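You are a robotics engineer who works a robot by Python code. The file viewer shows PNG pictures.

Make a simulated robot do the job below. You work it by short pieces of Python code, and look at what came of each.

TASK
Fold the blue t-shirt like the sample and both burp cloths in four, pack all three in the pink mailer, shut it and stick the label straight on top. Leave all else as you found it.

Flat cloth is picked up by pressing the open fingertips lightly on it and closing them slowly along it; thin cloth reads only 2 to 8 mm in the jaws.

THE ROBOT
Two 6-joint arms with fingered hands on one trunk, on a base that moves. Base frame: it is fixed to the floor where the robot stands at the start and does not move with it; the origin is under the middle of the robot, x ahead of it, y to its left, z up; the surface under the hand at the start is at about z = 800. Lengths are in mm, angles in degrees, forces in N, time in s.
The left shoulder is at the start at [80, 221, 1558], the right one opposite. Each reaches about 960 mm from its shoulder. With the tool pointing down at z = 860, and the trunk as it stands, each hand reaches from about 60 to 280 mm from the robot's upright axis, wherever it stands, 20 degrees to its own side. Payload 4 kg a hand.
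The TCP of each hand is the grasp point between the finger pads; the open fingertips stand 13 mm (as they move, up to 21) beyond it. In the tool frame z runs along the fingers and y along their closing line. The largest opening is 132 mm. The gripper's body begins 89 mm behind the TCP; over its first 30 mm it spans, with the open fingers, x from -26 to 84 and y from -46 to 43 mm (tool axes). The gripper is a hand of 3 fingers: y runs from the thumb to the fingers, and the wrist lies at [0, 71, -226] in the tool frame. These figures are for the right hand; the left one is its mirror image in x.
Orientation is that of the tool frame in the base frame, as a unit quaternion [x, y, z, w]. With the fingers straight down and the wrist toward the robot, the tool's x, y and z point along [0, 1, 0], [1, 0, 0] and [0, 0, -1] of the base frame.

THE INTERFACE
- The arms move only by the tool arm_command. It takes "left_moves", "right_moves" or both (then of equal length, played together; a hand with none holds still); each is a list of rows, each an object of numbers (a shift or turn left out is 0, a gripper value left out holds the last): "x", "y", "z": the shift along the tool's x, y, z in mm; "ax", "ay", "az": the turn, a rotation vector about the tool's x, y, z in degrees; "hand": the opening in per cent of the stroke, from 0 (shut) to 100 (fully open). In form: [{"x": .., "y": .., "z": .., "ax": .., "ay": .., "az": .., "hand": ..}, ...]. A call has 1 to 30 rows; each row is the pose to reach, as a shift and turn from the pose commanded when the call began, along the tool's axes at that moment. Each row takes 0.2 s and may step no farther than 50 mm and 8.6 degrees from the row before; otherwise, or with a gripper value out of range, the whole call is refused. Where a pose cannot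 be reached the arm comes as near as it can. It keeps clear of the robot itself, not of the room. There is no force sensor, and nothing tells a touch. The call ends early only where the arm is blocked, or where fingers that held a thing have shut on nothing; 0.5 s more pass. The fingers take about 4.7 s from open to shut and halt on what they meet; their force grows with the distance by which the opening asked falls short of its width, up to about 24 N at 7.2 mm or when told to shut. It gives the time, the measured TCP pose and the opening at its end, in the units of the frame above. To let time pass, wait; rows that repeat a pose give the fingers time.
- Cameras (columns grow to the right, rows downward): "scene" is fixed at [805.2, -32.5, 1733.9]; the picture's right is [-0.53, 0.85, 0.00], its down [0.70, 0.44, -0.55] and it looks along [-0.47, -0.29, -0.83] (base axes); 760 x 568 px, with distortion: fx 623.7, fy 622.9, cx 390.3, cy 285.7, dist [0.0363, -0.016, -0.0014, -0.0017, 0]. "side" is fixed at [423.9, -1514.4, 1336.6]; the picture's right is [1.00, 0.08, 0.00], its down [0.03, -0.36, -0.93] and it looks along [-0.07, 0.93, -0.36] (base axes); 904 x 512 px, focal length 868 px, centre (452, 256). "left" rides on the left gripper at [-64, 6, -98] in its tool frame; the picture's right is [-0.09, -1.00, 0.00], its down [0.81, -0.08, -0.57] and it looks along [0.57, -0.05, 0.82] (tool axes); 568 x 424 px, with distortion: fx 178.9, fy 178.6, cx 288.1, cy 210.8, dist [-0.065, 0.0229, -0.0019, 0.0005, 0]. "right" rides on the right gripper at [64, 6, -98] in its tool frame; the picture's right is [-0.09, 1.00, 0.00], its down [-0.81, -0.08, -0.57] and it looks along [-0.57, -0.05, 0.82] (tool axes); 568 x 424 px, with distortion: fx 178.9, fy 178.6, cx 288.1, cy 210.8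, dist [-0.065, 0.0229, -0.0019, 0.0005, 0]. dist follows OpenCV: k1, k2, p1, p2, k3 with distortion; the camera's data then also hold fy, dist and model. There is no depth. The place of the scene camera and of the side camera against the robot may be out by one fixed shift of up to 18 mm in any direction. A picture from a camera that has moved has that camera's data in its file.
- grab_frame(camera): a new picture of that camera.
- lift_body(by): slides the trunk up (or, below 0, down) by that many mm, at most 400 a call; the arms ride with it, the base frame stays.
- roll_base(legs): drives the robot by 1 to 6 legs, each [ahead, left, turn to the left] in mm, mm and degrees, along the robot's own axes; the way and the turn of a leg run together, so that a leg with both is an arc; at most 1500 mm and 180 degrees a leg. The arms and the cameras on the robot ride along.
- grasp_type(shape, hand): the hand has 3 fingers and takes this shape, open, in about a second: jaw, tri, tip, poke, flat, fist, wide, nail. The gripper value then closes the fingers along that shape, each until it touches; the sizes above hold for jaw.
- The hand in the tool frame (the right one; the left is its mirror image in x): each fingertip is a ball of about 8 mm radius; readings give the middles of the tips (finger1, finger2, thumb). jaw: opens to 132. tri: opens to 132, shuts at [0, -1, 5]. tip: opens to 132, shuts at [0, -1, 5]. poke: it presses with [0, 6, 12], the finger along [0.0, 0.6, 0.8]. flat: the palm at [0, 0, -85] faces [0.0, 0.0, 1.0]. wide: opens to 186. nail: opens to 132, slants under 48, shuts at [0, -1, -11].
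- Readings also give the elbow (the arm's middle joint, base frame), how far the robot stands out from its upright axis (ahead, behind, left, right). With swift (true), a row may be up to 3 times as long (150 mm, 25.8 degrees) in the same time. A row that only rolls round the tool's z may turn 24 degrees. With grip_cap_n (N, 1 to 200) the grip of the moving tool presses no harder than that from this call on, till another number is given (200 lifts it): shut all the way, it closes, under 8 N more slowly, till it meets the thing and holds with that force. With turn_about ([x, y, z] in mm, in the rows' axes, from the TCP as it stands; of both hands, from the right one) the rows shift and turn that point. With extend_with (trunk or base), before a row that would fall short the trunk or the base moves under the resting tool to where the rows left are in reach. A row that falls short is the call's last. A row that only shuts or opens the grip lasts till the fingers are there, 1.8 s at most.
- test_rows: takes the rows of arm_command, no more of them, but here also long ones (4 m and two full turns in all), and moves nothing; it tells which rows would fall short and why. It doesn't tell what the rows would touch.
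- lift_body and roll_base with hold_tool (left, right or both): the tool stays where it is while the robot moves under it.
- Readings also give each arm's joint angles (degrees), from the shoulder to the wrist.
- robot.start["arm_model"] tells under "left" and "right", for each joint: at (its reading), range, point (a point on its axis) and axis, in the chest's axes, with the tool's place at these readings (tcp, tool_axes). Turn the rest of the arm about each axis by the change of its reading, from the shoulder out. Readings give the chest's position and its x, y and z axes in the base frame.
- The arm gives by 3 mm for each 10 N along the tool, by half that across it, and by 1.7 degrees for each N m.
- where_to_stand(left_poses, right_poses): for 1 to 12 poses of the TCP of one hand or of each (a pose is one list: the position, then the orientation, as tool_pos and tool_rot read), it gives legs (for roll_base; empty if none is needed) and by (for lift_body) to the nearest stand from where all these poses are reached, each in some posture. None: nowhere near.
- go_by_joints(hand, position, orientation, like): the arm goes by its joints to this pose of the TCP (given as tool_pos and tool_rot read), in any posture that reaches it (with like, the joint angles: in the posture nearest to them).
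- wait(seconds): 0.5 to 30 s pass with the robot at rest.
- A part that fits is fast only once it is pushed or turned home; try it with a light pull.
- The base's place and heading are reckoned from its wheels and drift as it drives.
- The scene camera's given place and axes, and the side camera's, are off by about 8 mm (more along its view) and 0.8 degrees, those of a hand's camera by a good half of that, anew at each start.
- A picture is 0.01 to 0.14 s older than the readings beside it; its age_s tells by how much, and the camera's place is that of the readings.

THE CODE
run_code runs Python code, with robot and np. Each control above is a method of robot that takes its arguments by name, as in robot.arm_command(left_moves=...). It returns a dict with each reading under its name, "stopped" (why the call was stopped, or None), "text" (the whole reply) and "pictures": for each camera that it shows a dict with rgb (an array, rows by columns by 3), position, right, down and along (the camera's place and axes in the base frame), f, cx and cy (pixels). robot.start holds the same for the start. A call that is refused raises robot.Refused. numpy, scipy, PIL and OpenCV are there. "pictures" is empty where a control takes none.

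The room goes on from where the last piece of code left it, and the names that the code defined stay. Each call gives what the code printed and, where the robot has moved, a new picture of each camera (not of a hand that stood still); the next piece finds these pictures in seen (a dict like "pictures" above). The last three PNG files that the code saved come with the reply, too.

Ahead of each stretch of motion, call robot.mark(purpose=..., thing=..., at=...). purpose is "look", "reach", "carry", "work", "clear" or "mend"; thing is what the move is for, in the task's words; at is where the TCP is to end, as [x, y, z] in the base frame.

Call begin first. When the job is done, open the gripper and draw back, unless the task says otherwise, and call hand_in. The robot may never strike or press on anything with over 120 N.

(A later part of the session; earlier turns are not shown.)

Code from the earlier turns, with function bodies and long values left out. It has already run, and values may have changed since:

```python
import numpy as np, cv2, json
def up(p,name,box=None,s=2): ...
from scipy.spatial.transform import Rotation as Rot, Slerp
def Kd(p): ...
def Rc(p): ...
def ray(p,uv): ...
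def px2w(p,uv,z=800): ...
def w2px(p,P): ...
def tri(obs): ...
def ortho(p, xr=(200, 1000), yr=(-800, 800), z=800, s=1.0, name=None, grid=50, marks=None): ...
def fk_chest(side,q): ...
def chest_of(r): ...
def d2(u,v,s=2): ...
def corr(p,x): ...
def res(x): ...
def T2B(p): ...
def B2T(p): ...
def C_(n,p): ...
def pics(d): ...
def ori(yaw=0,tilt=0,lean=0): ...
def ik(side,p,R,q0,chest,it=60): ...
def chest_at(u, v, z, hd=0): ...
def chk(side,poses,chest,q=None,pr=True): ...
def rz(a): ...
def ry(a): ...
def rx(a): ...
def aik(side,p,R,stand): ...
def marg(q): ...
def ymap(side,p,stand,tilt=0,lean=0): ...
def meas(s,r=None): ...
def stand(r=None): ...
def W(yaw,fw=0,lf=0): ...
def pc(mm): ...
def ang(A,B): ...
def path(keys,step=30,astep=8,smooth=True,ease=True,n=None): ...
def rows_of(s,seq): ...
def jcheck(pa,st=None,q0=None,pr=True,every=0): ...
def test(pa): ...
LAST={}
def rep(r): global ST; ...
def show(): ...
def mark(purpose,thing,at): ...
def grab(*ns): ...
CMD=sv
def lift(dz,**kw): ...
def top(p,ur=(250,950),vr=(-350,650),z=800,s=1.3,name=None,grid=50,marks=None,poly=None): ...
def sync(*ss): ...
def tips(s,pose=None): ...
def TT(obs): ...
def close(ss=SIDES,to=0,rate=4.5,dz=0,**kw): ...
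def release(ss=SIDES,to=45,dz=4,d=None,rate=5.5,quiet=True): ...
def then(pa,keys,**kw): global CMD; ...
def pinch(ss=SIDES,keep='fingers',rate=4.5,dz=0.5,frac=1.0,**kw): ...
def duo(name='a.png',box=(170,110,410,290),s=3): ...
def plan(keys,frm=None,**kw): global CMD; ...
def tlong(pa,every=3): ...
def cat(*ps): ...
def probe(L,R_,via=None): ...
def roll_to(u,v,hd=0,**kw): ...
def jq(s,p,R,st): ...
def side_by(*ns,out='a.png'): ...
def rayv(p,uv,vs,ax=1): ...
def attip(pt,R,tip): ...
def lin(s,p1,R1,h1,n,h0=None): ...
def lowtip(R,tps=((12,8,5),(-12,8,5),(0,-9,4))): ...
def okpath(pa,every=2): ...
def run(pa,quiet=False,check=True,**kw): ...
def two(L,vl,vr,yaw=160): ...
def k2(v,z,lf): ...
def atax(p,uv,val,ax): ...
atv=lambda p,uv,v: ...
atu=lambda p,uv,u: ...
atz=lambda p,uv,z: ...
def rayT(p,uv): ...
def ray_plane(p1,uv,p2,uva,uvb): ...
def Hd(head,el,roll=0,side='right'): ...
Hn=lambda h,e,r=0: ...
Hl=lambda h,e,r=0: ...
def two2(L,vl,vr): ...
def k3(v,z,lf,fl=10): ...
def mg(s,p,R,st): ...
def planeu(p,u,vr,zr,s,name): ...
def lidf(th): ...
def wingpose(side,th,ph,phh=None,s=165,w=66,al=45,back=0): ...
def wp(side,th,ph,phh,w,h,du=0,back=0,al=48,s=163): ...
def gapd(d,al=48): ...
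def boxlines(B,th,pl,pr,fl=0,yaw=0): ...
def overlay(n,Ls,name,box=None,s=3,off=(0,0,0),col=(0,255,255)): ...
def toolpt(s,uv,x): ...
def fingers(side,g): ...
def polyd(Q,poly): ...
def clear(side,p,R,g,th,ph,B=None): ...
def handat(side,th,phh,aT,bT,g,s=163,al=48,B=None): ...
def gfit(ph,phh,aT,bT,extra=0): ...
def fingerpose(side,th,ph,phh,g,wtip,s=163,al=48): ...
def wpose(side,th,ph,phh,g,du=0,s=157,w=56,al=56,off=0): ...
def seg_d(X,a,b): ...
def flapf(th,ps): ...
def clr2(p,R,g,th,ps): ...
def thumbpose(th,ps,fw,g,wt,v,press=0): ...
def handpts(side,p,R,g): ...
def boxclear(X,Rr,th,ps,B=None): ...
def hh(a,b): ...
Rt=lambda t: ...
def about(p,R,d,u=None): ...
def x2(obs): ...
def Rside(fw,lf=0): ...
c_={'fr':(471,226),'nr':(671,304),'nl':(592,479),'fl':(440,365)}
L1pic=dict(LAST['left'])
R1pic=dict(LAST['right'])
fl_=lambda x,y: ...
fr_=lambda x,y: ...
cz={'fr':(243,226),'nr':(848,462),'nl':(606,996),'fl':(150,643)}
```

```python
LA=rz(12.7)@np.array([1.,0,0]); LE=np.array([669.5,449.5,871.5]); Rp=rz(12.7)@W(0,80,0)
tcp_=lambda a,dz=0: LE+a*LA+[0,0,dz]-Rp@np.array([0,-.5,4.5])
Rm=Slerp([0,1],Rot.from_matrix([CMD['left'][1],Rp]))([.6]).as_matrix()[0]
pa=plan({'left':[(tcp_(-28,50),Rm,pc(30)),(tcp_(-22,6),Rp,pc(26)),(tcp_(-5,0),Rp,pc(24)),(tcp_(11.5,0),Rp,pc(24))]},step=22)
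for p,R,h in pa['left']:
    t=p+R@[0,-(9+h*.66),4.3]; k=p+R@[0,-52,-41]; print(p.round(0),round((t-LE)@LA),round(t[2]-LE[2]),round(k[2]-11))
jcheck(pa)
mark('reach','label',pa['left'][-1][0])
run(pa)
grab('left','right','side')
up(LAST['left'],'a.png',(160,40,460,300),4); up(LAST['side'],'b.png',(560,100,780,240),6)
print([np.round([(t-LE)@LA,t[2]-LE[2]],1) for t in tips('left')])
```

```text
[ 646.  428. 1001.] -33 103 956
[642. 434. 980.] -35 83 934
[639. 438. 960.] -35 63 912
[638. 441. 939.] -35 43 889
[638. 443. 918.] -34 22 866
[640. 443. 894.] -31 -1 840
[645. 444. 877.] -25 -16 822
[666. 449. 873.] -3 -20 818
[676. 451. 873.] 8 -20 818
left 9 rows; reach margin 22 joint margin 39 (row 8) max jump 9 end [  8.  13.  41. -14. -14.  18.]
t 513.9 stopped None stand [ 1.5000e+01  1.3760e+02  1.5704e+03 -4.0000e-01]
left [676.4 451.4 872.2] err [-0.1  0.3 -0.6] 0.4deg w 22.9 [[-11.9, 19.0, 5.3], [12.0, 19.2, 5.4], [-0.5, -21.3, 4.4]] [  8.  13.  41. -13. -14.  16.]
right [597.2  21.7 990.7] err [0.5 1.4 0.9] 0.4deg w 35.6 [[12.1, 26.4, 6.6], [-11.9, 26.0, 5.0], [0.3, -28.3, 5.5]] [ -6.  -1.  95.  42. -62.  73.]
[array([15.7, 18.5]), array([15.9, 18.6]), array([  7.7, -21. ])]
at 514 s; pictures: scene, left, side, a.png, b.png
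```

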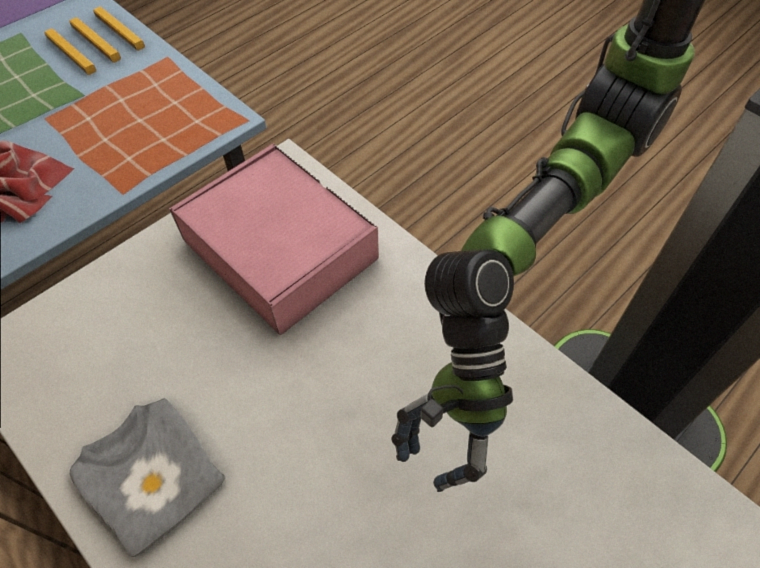

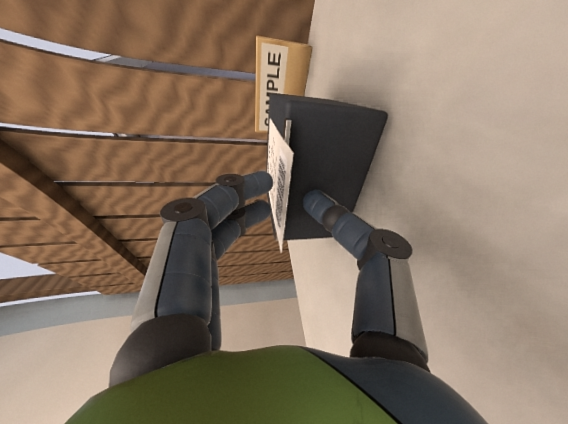

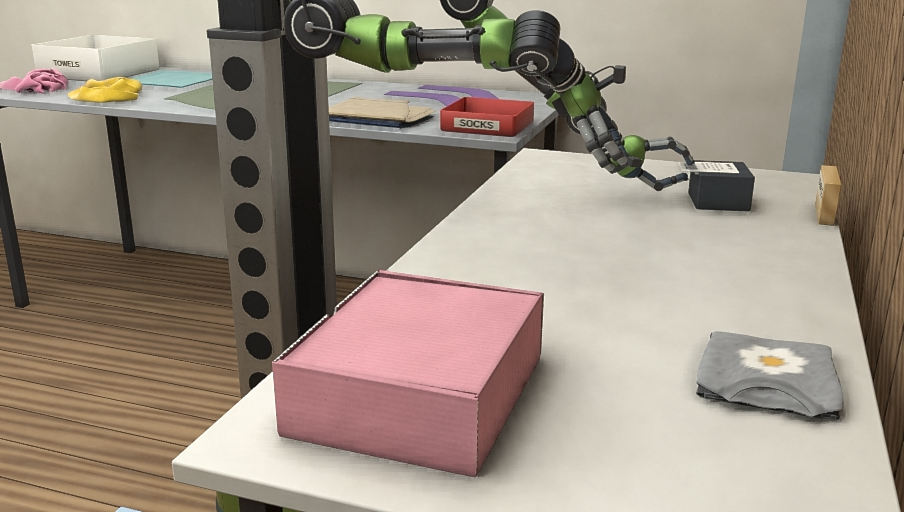

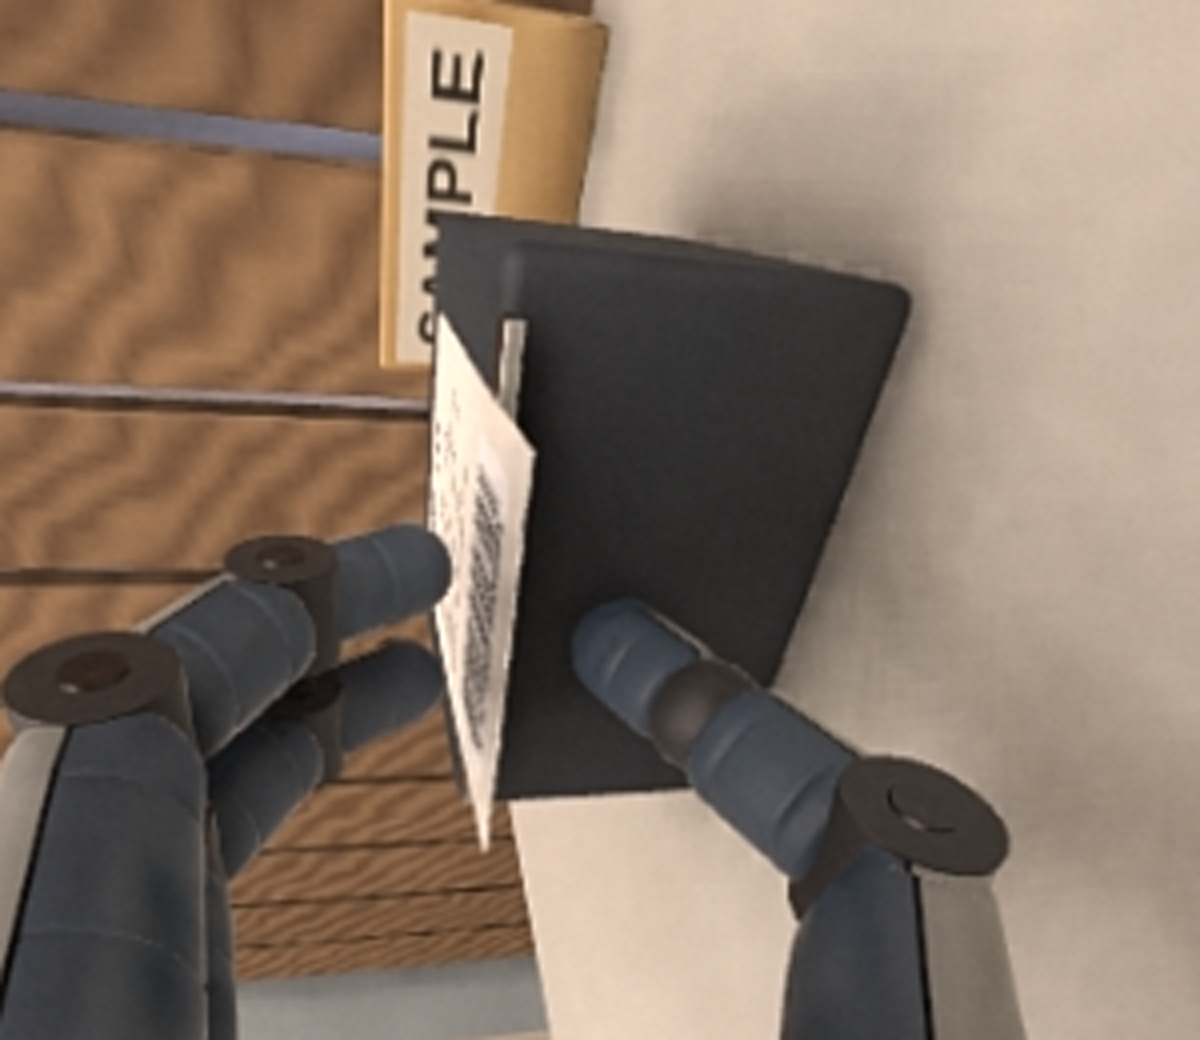

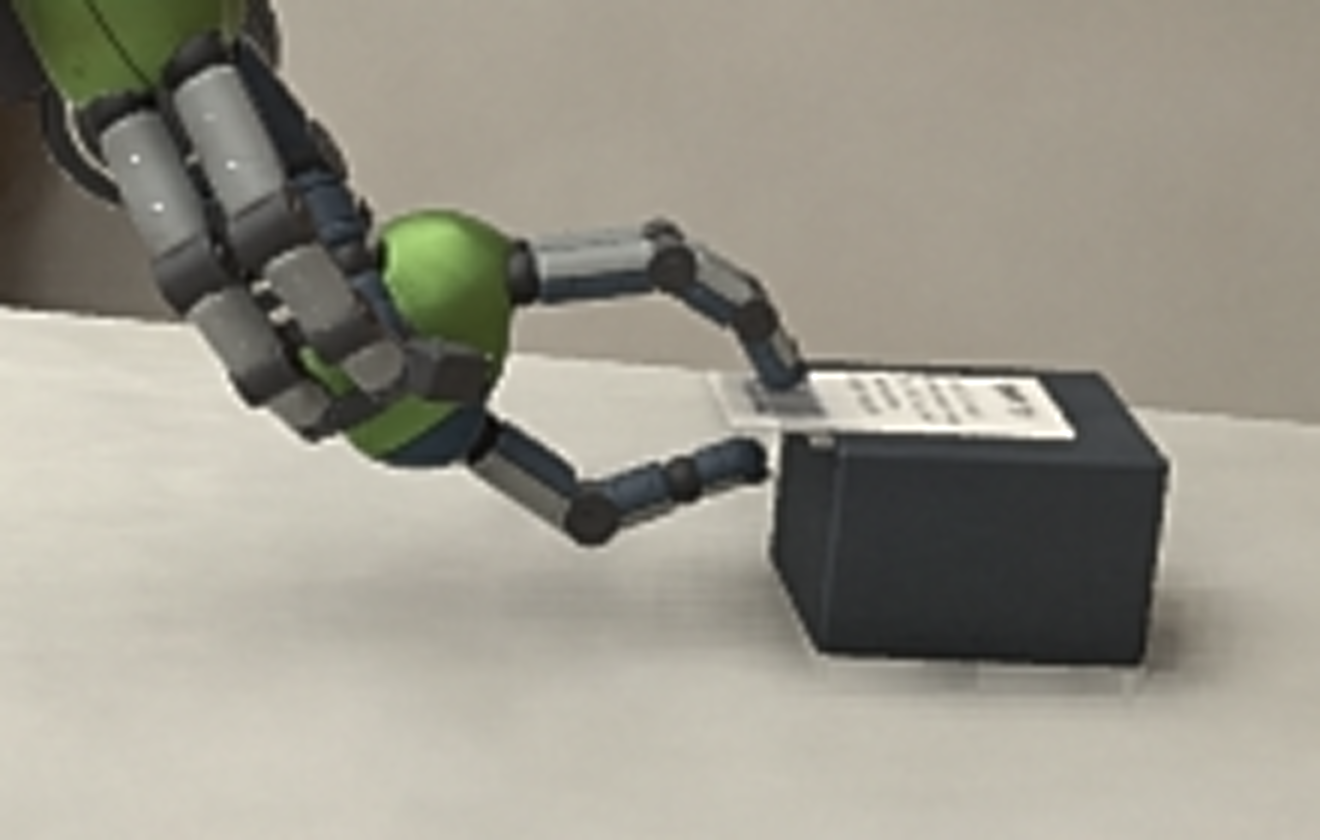

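```python
L2pic=dict(LAST['left']); f2_=lambda x,y:(160+(x+.5)/4-.5,40+(y+.5)/4-.5)
Cn={k:TT([(L1pic,fl_(*cz[k])),(L2pic,f2_(*v))]) for k,v in {'nr':(536,455),'nl':(485,852),'fr':(441,313)}.items()}; print(Cn)
E2=(Cn['nr'][0]+Cn['nl'][0])/2; print(E2,(E2-LE)@LA, (E2-LE)@np.cross([0,0,1],LA))
```

```text
{'nr': (array([677.8, 412.4, 872.9]), [0.4, 0.4]), 'nl': (array([661. , 485.7, 873.8]), [0.1, 0.1]), 'fr': (array([792.2, 437.8, 874.4]), [0.4, 0.4])}
[669.4  449.05 873.35] -0.19648424635339473 -0.41700592434039113
at 514 s; pictures: none, as the robot has not moved
```

```python
p=CMD['left'][0]+[0,0,2.5]
mark('reach','label',p)
run({'left':[(p,Rp,pc(19)),(p,Rp,0)]},grip_cap_n=10,check=False)
grab('left','side'); up(LAST['left'],'l.png',(200,80,400,280),3); up(LAST['side'],'r.png',(640,120,770,220),6); side_by('l.png','r.png',out='a.png')
```

```text
t 516.0 stopped None stand [ 1.5000e+01  1.3760e+02  1.5704e+03 -4.0000e-01]
left [677.7 450.9 875. ] err [ 1.2 -0.2 -0.3] 0.3deg w 0.0 [[-11.5, 8.4, 4.8], [11.6, 7.2, 5.2], [-0.1, -7.4, 2.3]] [  8.  13.  42. -12. -15.  16.]
right [597.6  21.6 990.5] err [0.9 1.3 0.7] 0.4deg w 35.6 [[12.1, 26.4, 6.6], [-11.9, 26.0, 5.0], [0.3, -28.3, 5.5]] [ -6.  -1.  95.  42. -62.  73.]
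at 516 s; pictures: scene, left, side, a.png
```

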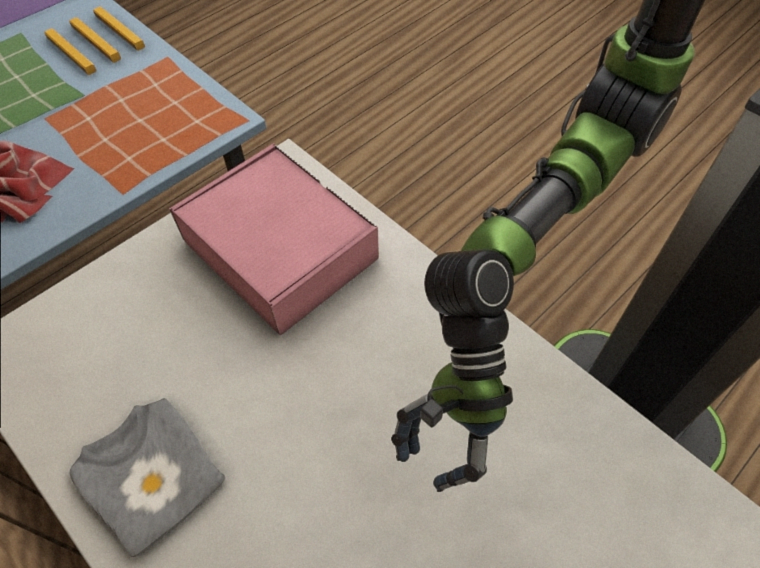

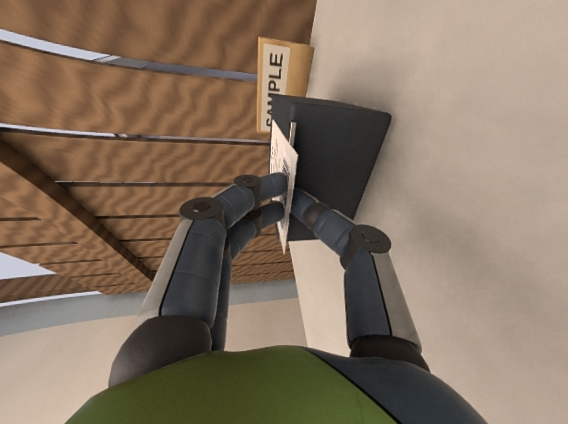

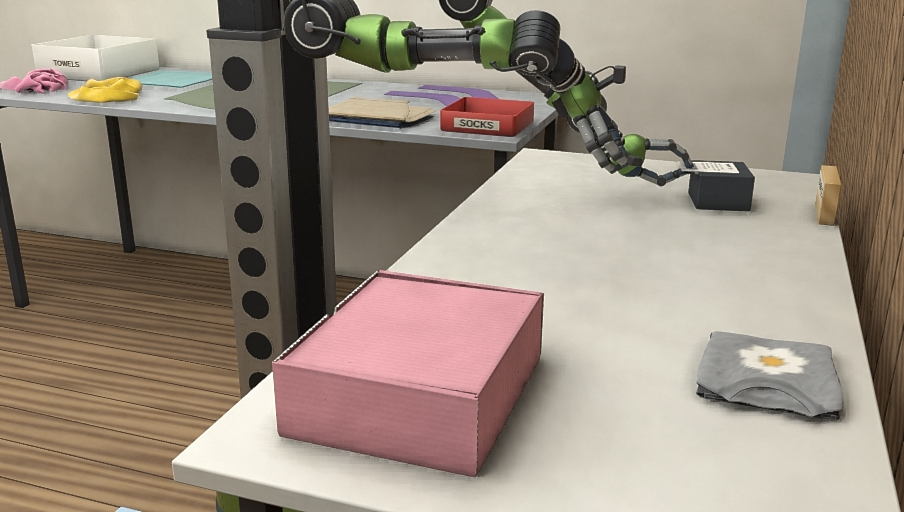

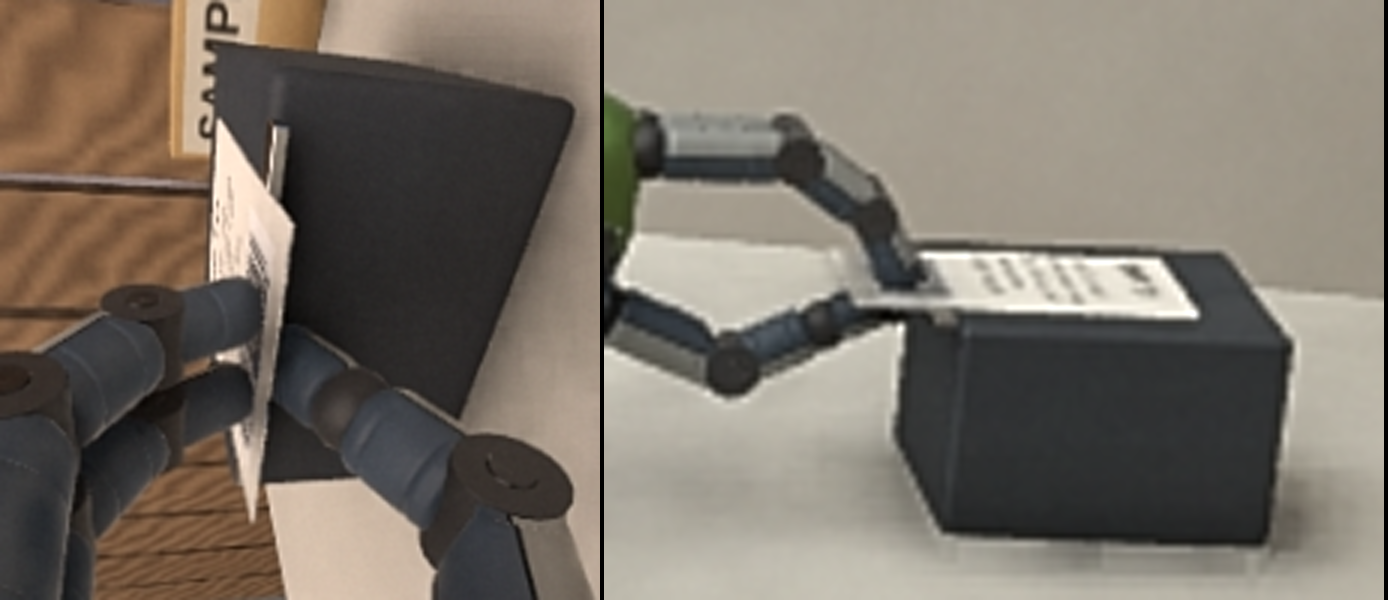

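```python
p=CMD['left'][0]
q=[(p+a*LA+[0,0,z],Rp,0) for a,z in ((0,2),(-.5,6),(-2,13),(-5,23),(-10,36),(-16,50),(-20,60))]
mark('carry','label',q[-1][0])
run({'left':q})
grab('left','side','right'); up(LAST['left'],'l.png',(200,80,420,280),3); up(LAST['side'],'r.png',(620,90,770,220),6); side_by('l.png','r.png',out='a.png')
```

```text
t 517.9 stopped None stand [ 1.5000e+01  1.3760e+02  1.5704e+03 -4.0000e-01]
left [657.3 446.4 934.9] err [ 0.3 -0.3 -0.4] 0.4deg w 0.0 [[-11.5, 8.4, 4.8], [11.7, 7.1, 5.4], [-0.5, -5.6, 2.7]] [  7.   2.  69.  -7. -31.  10.]
right [597.2  21.6 990.6] err [0.5 1.3 0.8] 0.4deg w 35.6 [[12.1, 26.4, 6.6], [-11.9, 26.0, 5.0], [0.3, -28.3, 5.5]] [ -6.  -1.  94.  42. -62.  73.]
at 518 s; pictures: scene, left, side, a.png
```

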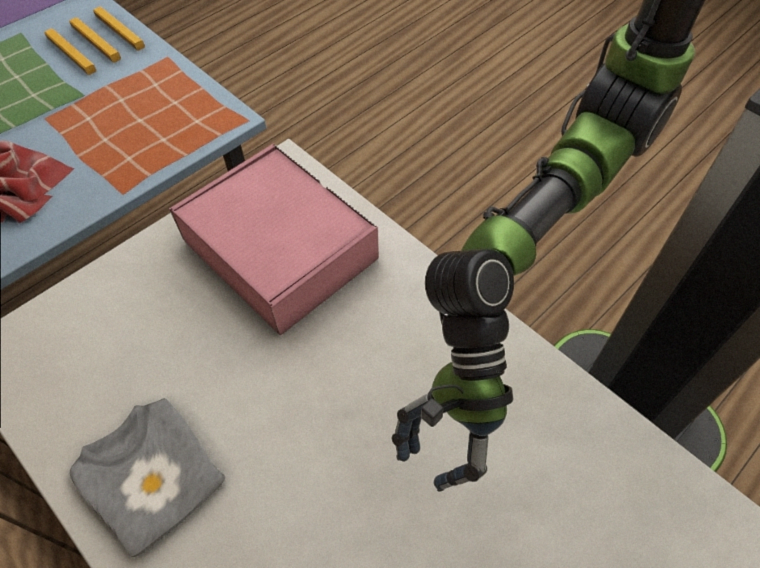

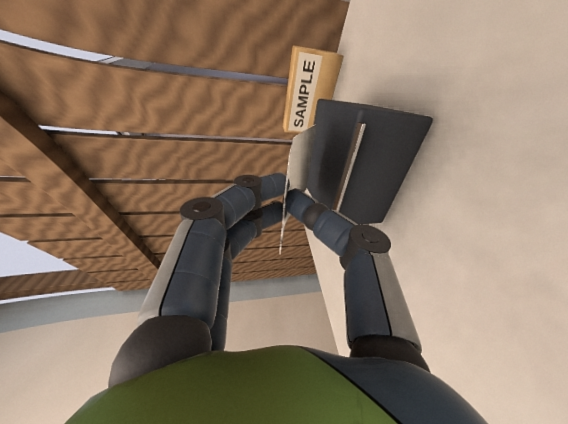

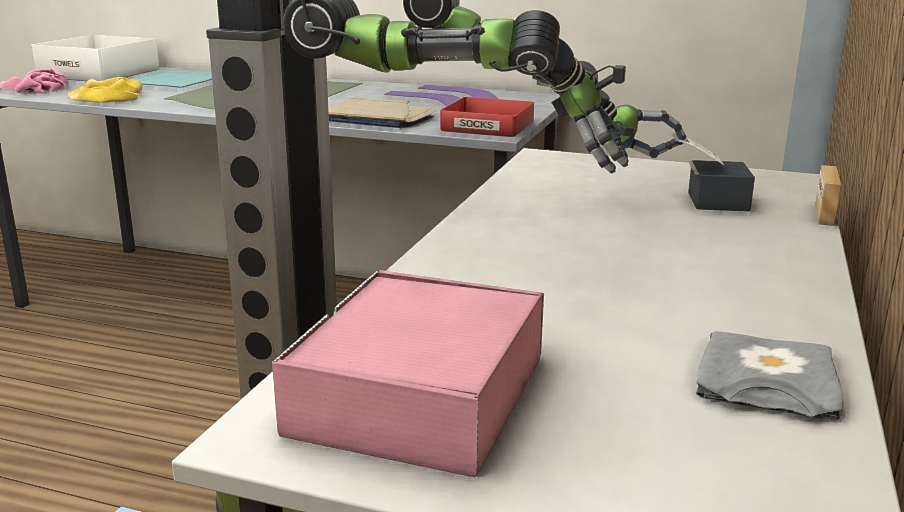

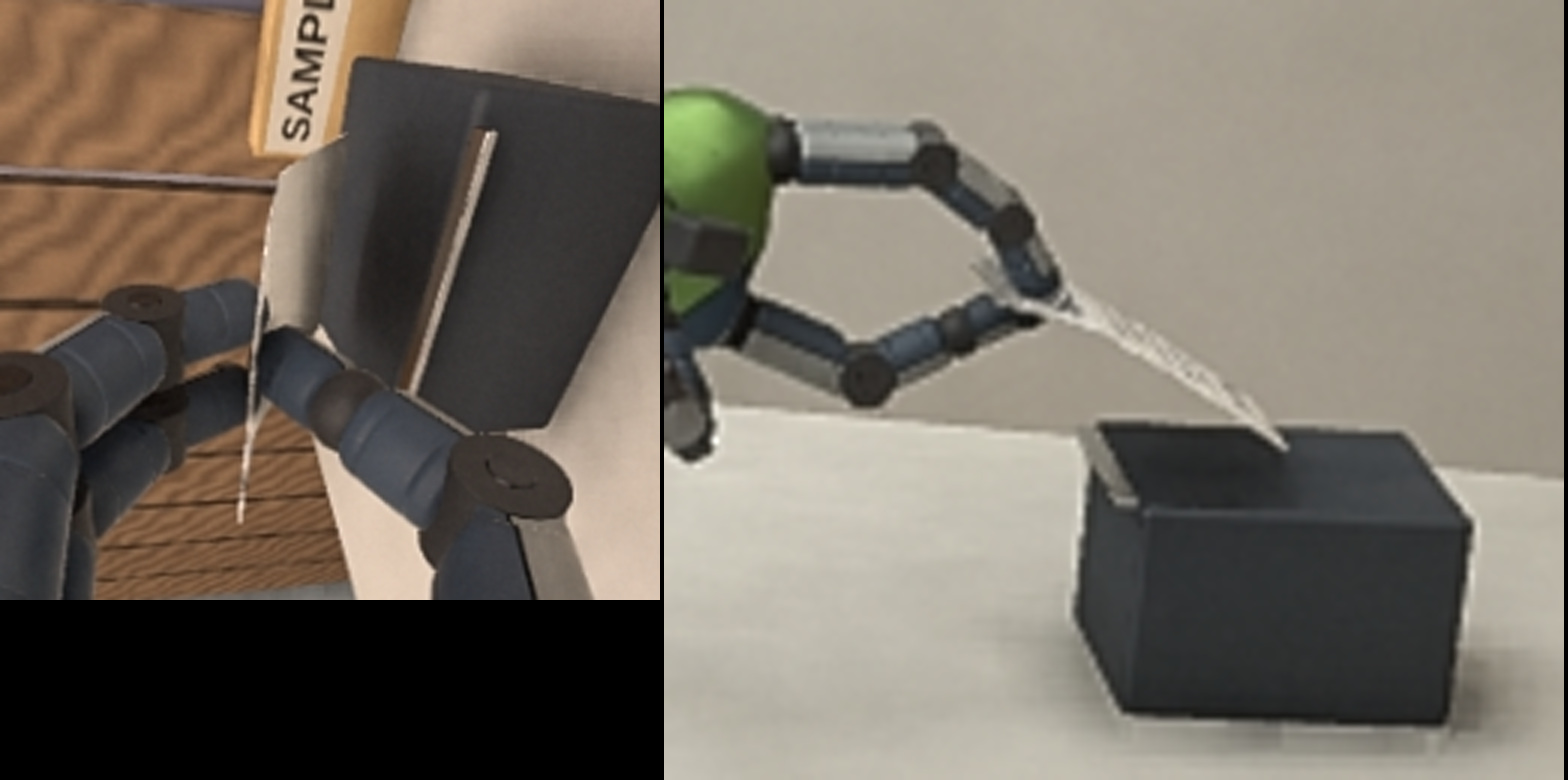

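```python
Rq=W(0,78,0)
pa=plan({'left':[(np.array([640,425,990.]),Slerp([0,1],Rot.from_matrix([Rp,Rq]))([.25]).as_matrix()[0],0),(np.array([575,260,1025.]),Rq,0)]},step=30)
Rr_=handpts('right',*meas('right'),36); print([hh(handpts('left',p,R,0),Rr_) for p,R,h in pa['left']]); jcheck(pa)
mark('carry','label',[425,-360,1025])
run(pa,quiet=True)
roll_to(-133,-479,0)
grab('left','side','right','scene'); up(LAST['side'],'a.png',(200,60,600,420),3); up(LAST['right'],'b.png',(0,60,400,380),3); up(LAST['scene'],'c.png',(140,90,460,350),4)
```

```text
[256, 245, 235, 223, 208, 191, 172, 152, 131, 120]
left 10 rows; reach margin 100 joint margin 46 (row 9) max jump 8 end [-19. -14. 101. -15. -52.  25.]
t 524.3 stopped None stand [-1.3010e+02 -4.6820e+02  1.5704e+03  5.0000e-01]
left [ 429.3 -340.3 1025.8] err [0.8 0.2 1.2] 0.5deg w 0.0 [[-11.5, 8.4, 4.8], [11.4, 5.8, 5.3], [0.6, -6.4, 4.1]] [-19. -14. 101. -15. -52.  25.]
right [ 453.4 -579.   990.5] err [0.8 1.2 0.6] 0.1deg w 35.6 [[12.1, 26.4, 6.6], [-11.9, 26.0, 5.0], [0.3, -28.3, 5.5]] [ -6.  -1.  94.  42. -62.  73.]
at 524 s; pictures: scene, right, left, side, a.png, b.png, c.png
```

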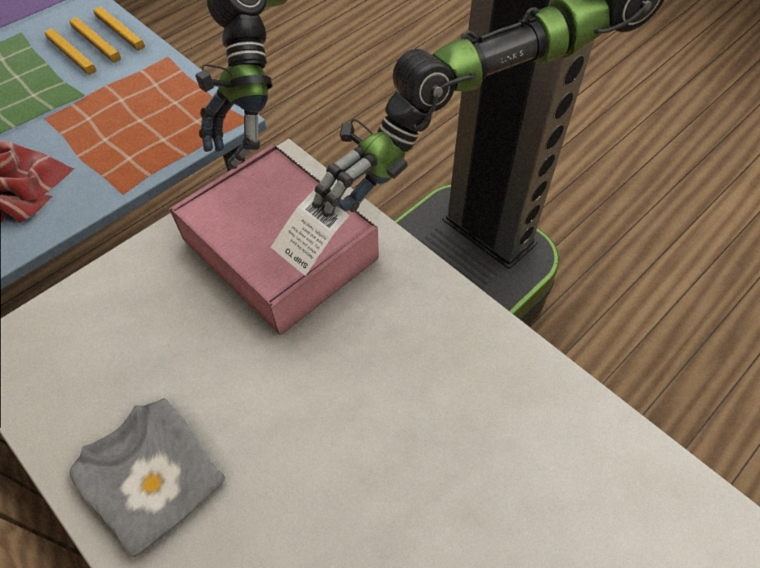

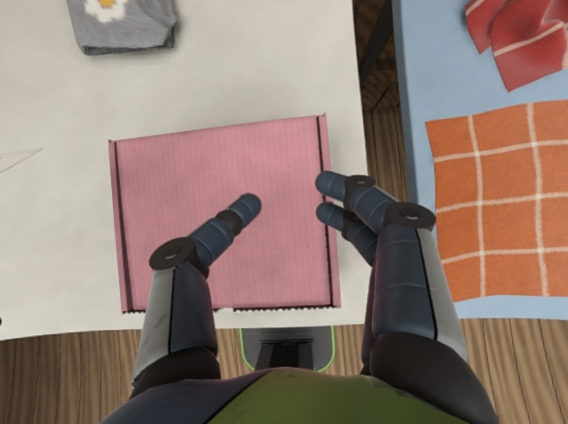

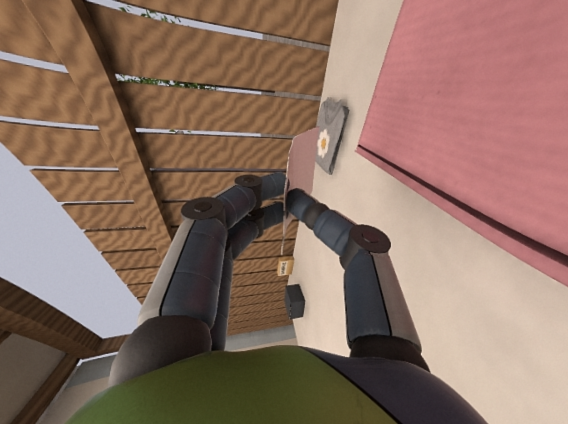

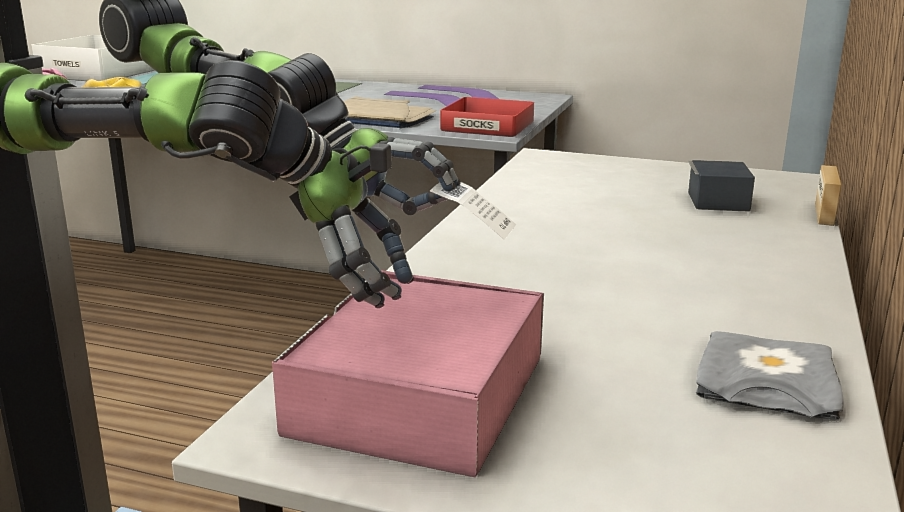

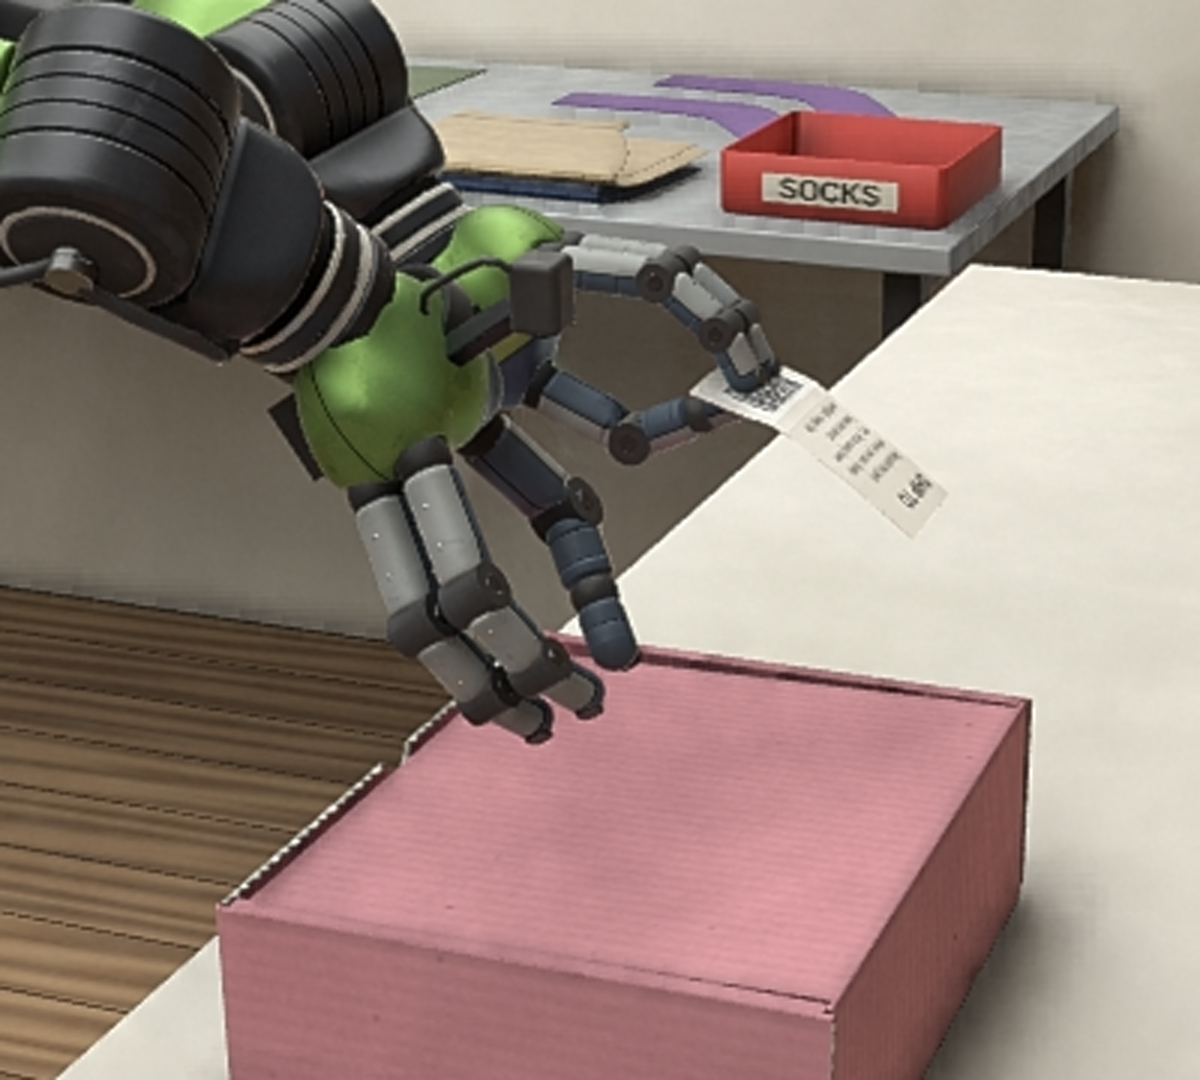

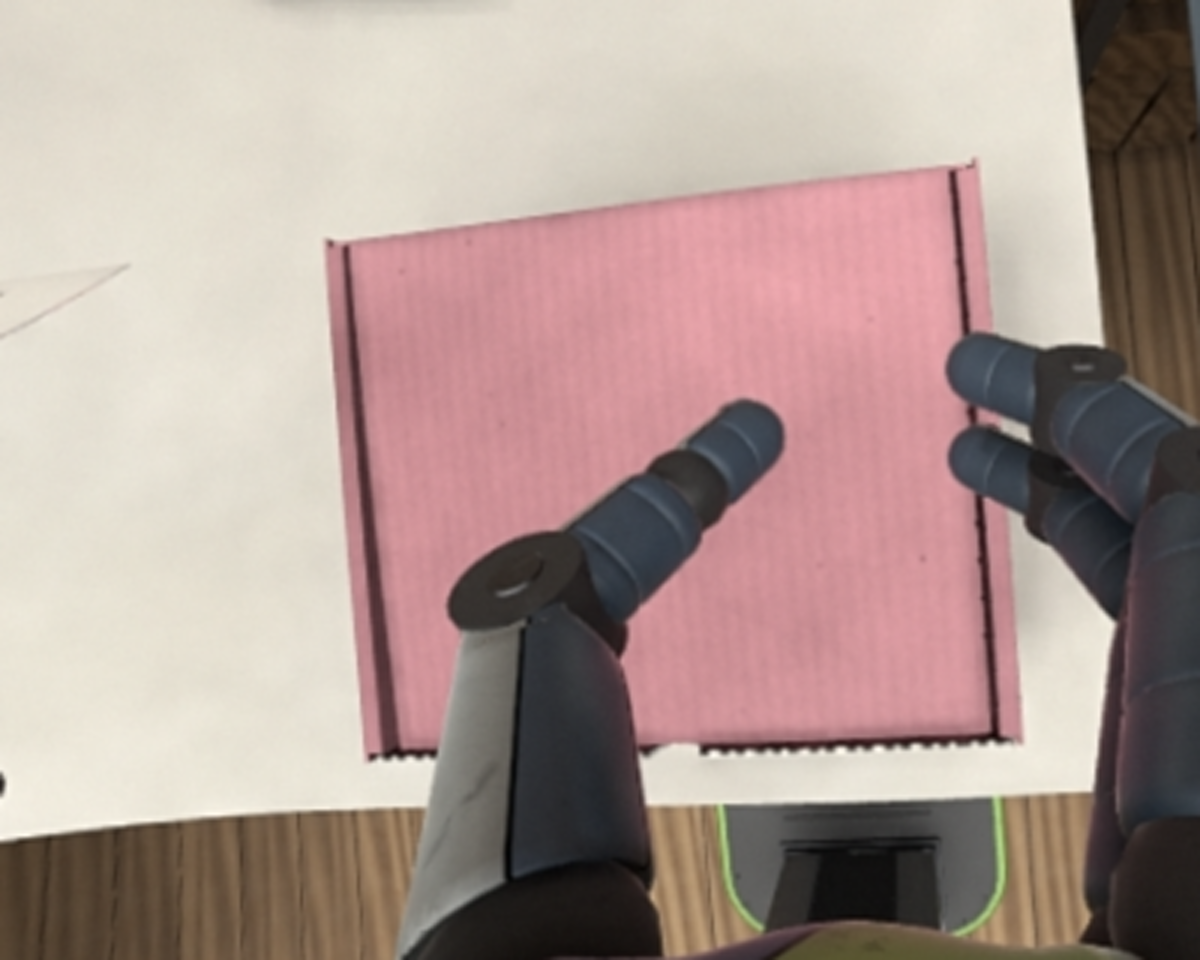

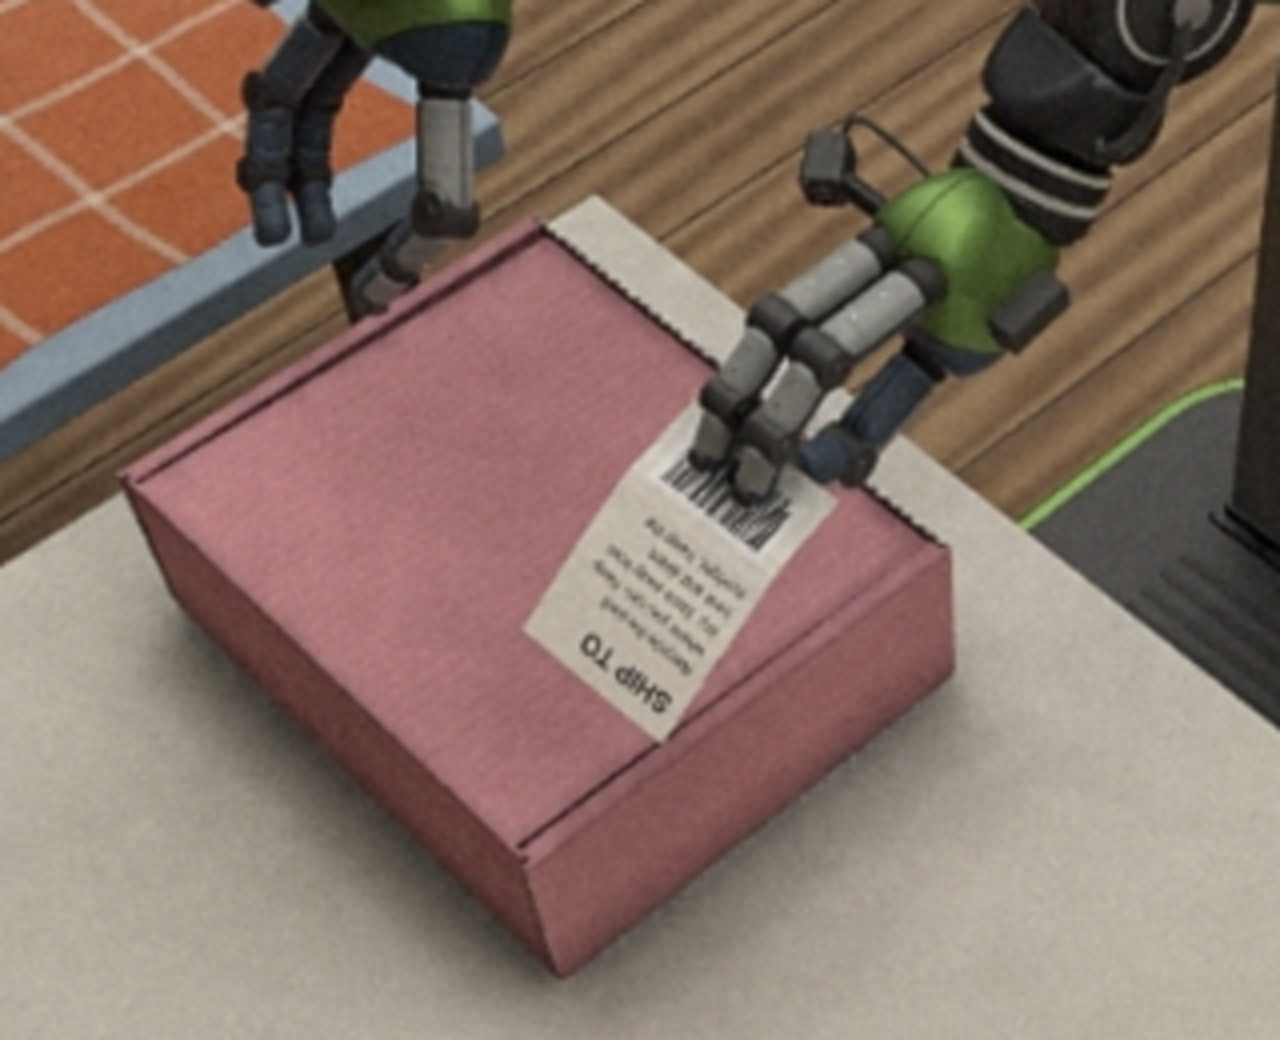

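```python
cr=lambda x0,y0,s:(lambda x,y:(x0+(x+.5)/s-.5,y0+(y+.5)/s-.5))
sc_=cr(140,90,4); sd_=cr(200,60,3); rr_=cr(0,60,3)
SC,SD,RC=LAST['scene'],LAST['side'],LAST['right']
lab={k:TT([(SC,sc_(*a)),(SD,sd_(*b))]) for k,(a,b) in {'fr':((523,628),(913,537)),'fl':((662,742),(947,492)),'cr':((632,468),(782,432)),'cl':((776,582),(822,390))}.items()}
print(lab)
d=lab['fl'][0]-lab['fr'][0]; print('far edge',d,np.degrees(np.arctan2(-d[0],d[1])))
d=(lab['fl'][0]+lab['fr'][0]-lab['cl'][0]-lab['cr'][0])/2; print('axis',d,np.degrees(np.arctan2(d[1],d[0])))
bx={k:atz(SC,sc_(*a),891) for k,a in {'fr':(120,476),'fl':(530,864),'nl':(951,548),'nr':(535,215)}.items()}; print('scene box',bx)
bxr={k:atz(RC,rr_(*a),891) for k,a in {'fl':(326,240),'fr':(976,160),'nr':(1022,742),'nl':(366,759)}.items()}; print('right box',bxr)
for B in (bx,bxr):
    a=(B['fl']+B['fr']-B['nl']-B['nr']); b=(B['fl']+B['nl']-B['fr']-B['nr']); print(np.mean(list(B.values()),0).round(1),np.degrees(np.arctan2(a[1],a[0])).round(2),np.degrees(np.arctan2(-b[0],b[1])).round(2))
print('fr by right cam',TT([(RC,rr_(131,264)),(LAST['left'],(318.5,127))]))
print([t.round(1) for t in tips('left')], np.degrees(np.arctan2(*(meas('left')[1][[0,1],0]*[-1,1]))))
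```

```text
{'fr': (array([ 516.1, -380.4,  973. ]), [0.7, 0.7]), 'fl': (array([ 510.8, -305.1,  968. ]), [0.9, 0.9]), 'cr': (array([ 456.4, -381.1, 1013.7]), [1.8, 1.8]), 'cl': (array([ 450.8, -304.8, 1009.4]), [0.5, 0.5])}
far edge [-5.3 75.3 -5. ] 4.026130857540593
axis [ 59.85   0.2  -41.05] 0.19146388051094454
scene box {'fr': array([ 560.3, -630.7,  891. ]), 'fl': array([ 559. , -343.9,  891. ]), 'nl': array([ 326.9, -343.5,  891. ]), 'nr': array([ 326.1, -632.3,  891. ])}
right box {'fl': array([ 564.5, -335.3,  891. ]), 'fr': array([ 567. , -624.4,  891. ]), 'nr': array([ 329. , -625.9,  891. ]), 'nl': array([ 329.7, -335.5,  891. ])}
[ 443.1 -487.6  891. ] 0.15 0.05
[ 447.6 -480.3  891. ] 0.21 0.18
fr by right cam (array([ 518.2, -376. ,  976.7]), [1.0, 1.0])
[array([ 435.9, -351.7, 1033.1]), array([ 435.6, -328.8, 1030.3]), array([ 432. , -339.7, 1018.7])] 0.5621522187521484
at 524 s; pictures: none, as the robot has not moved
```

```python
up(SC,'a.png',(255,175,365,285),10); up(SD,'b.png',(415,165,530,250),10); up(LAST['left'],'c.png',(250,115,345,270),8)
```

```text
at 524 s; pictures: a.png, b.png, c.png
```

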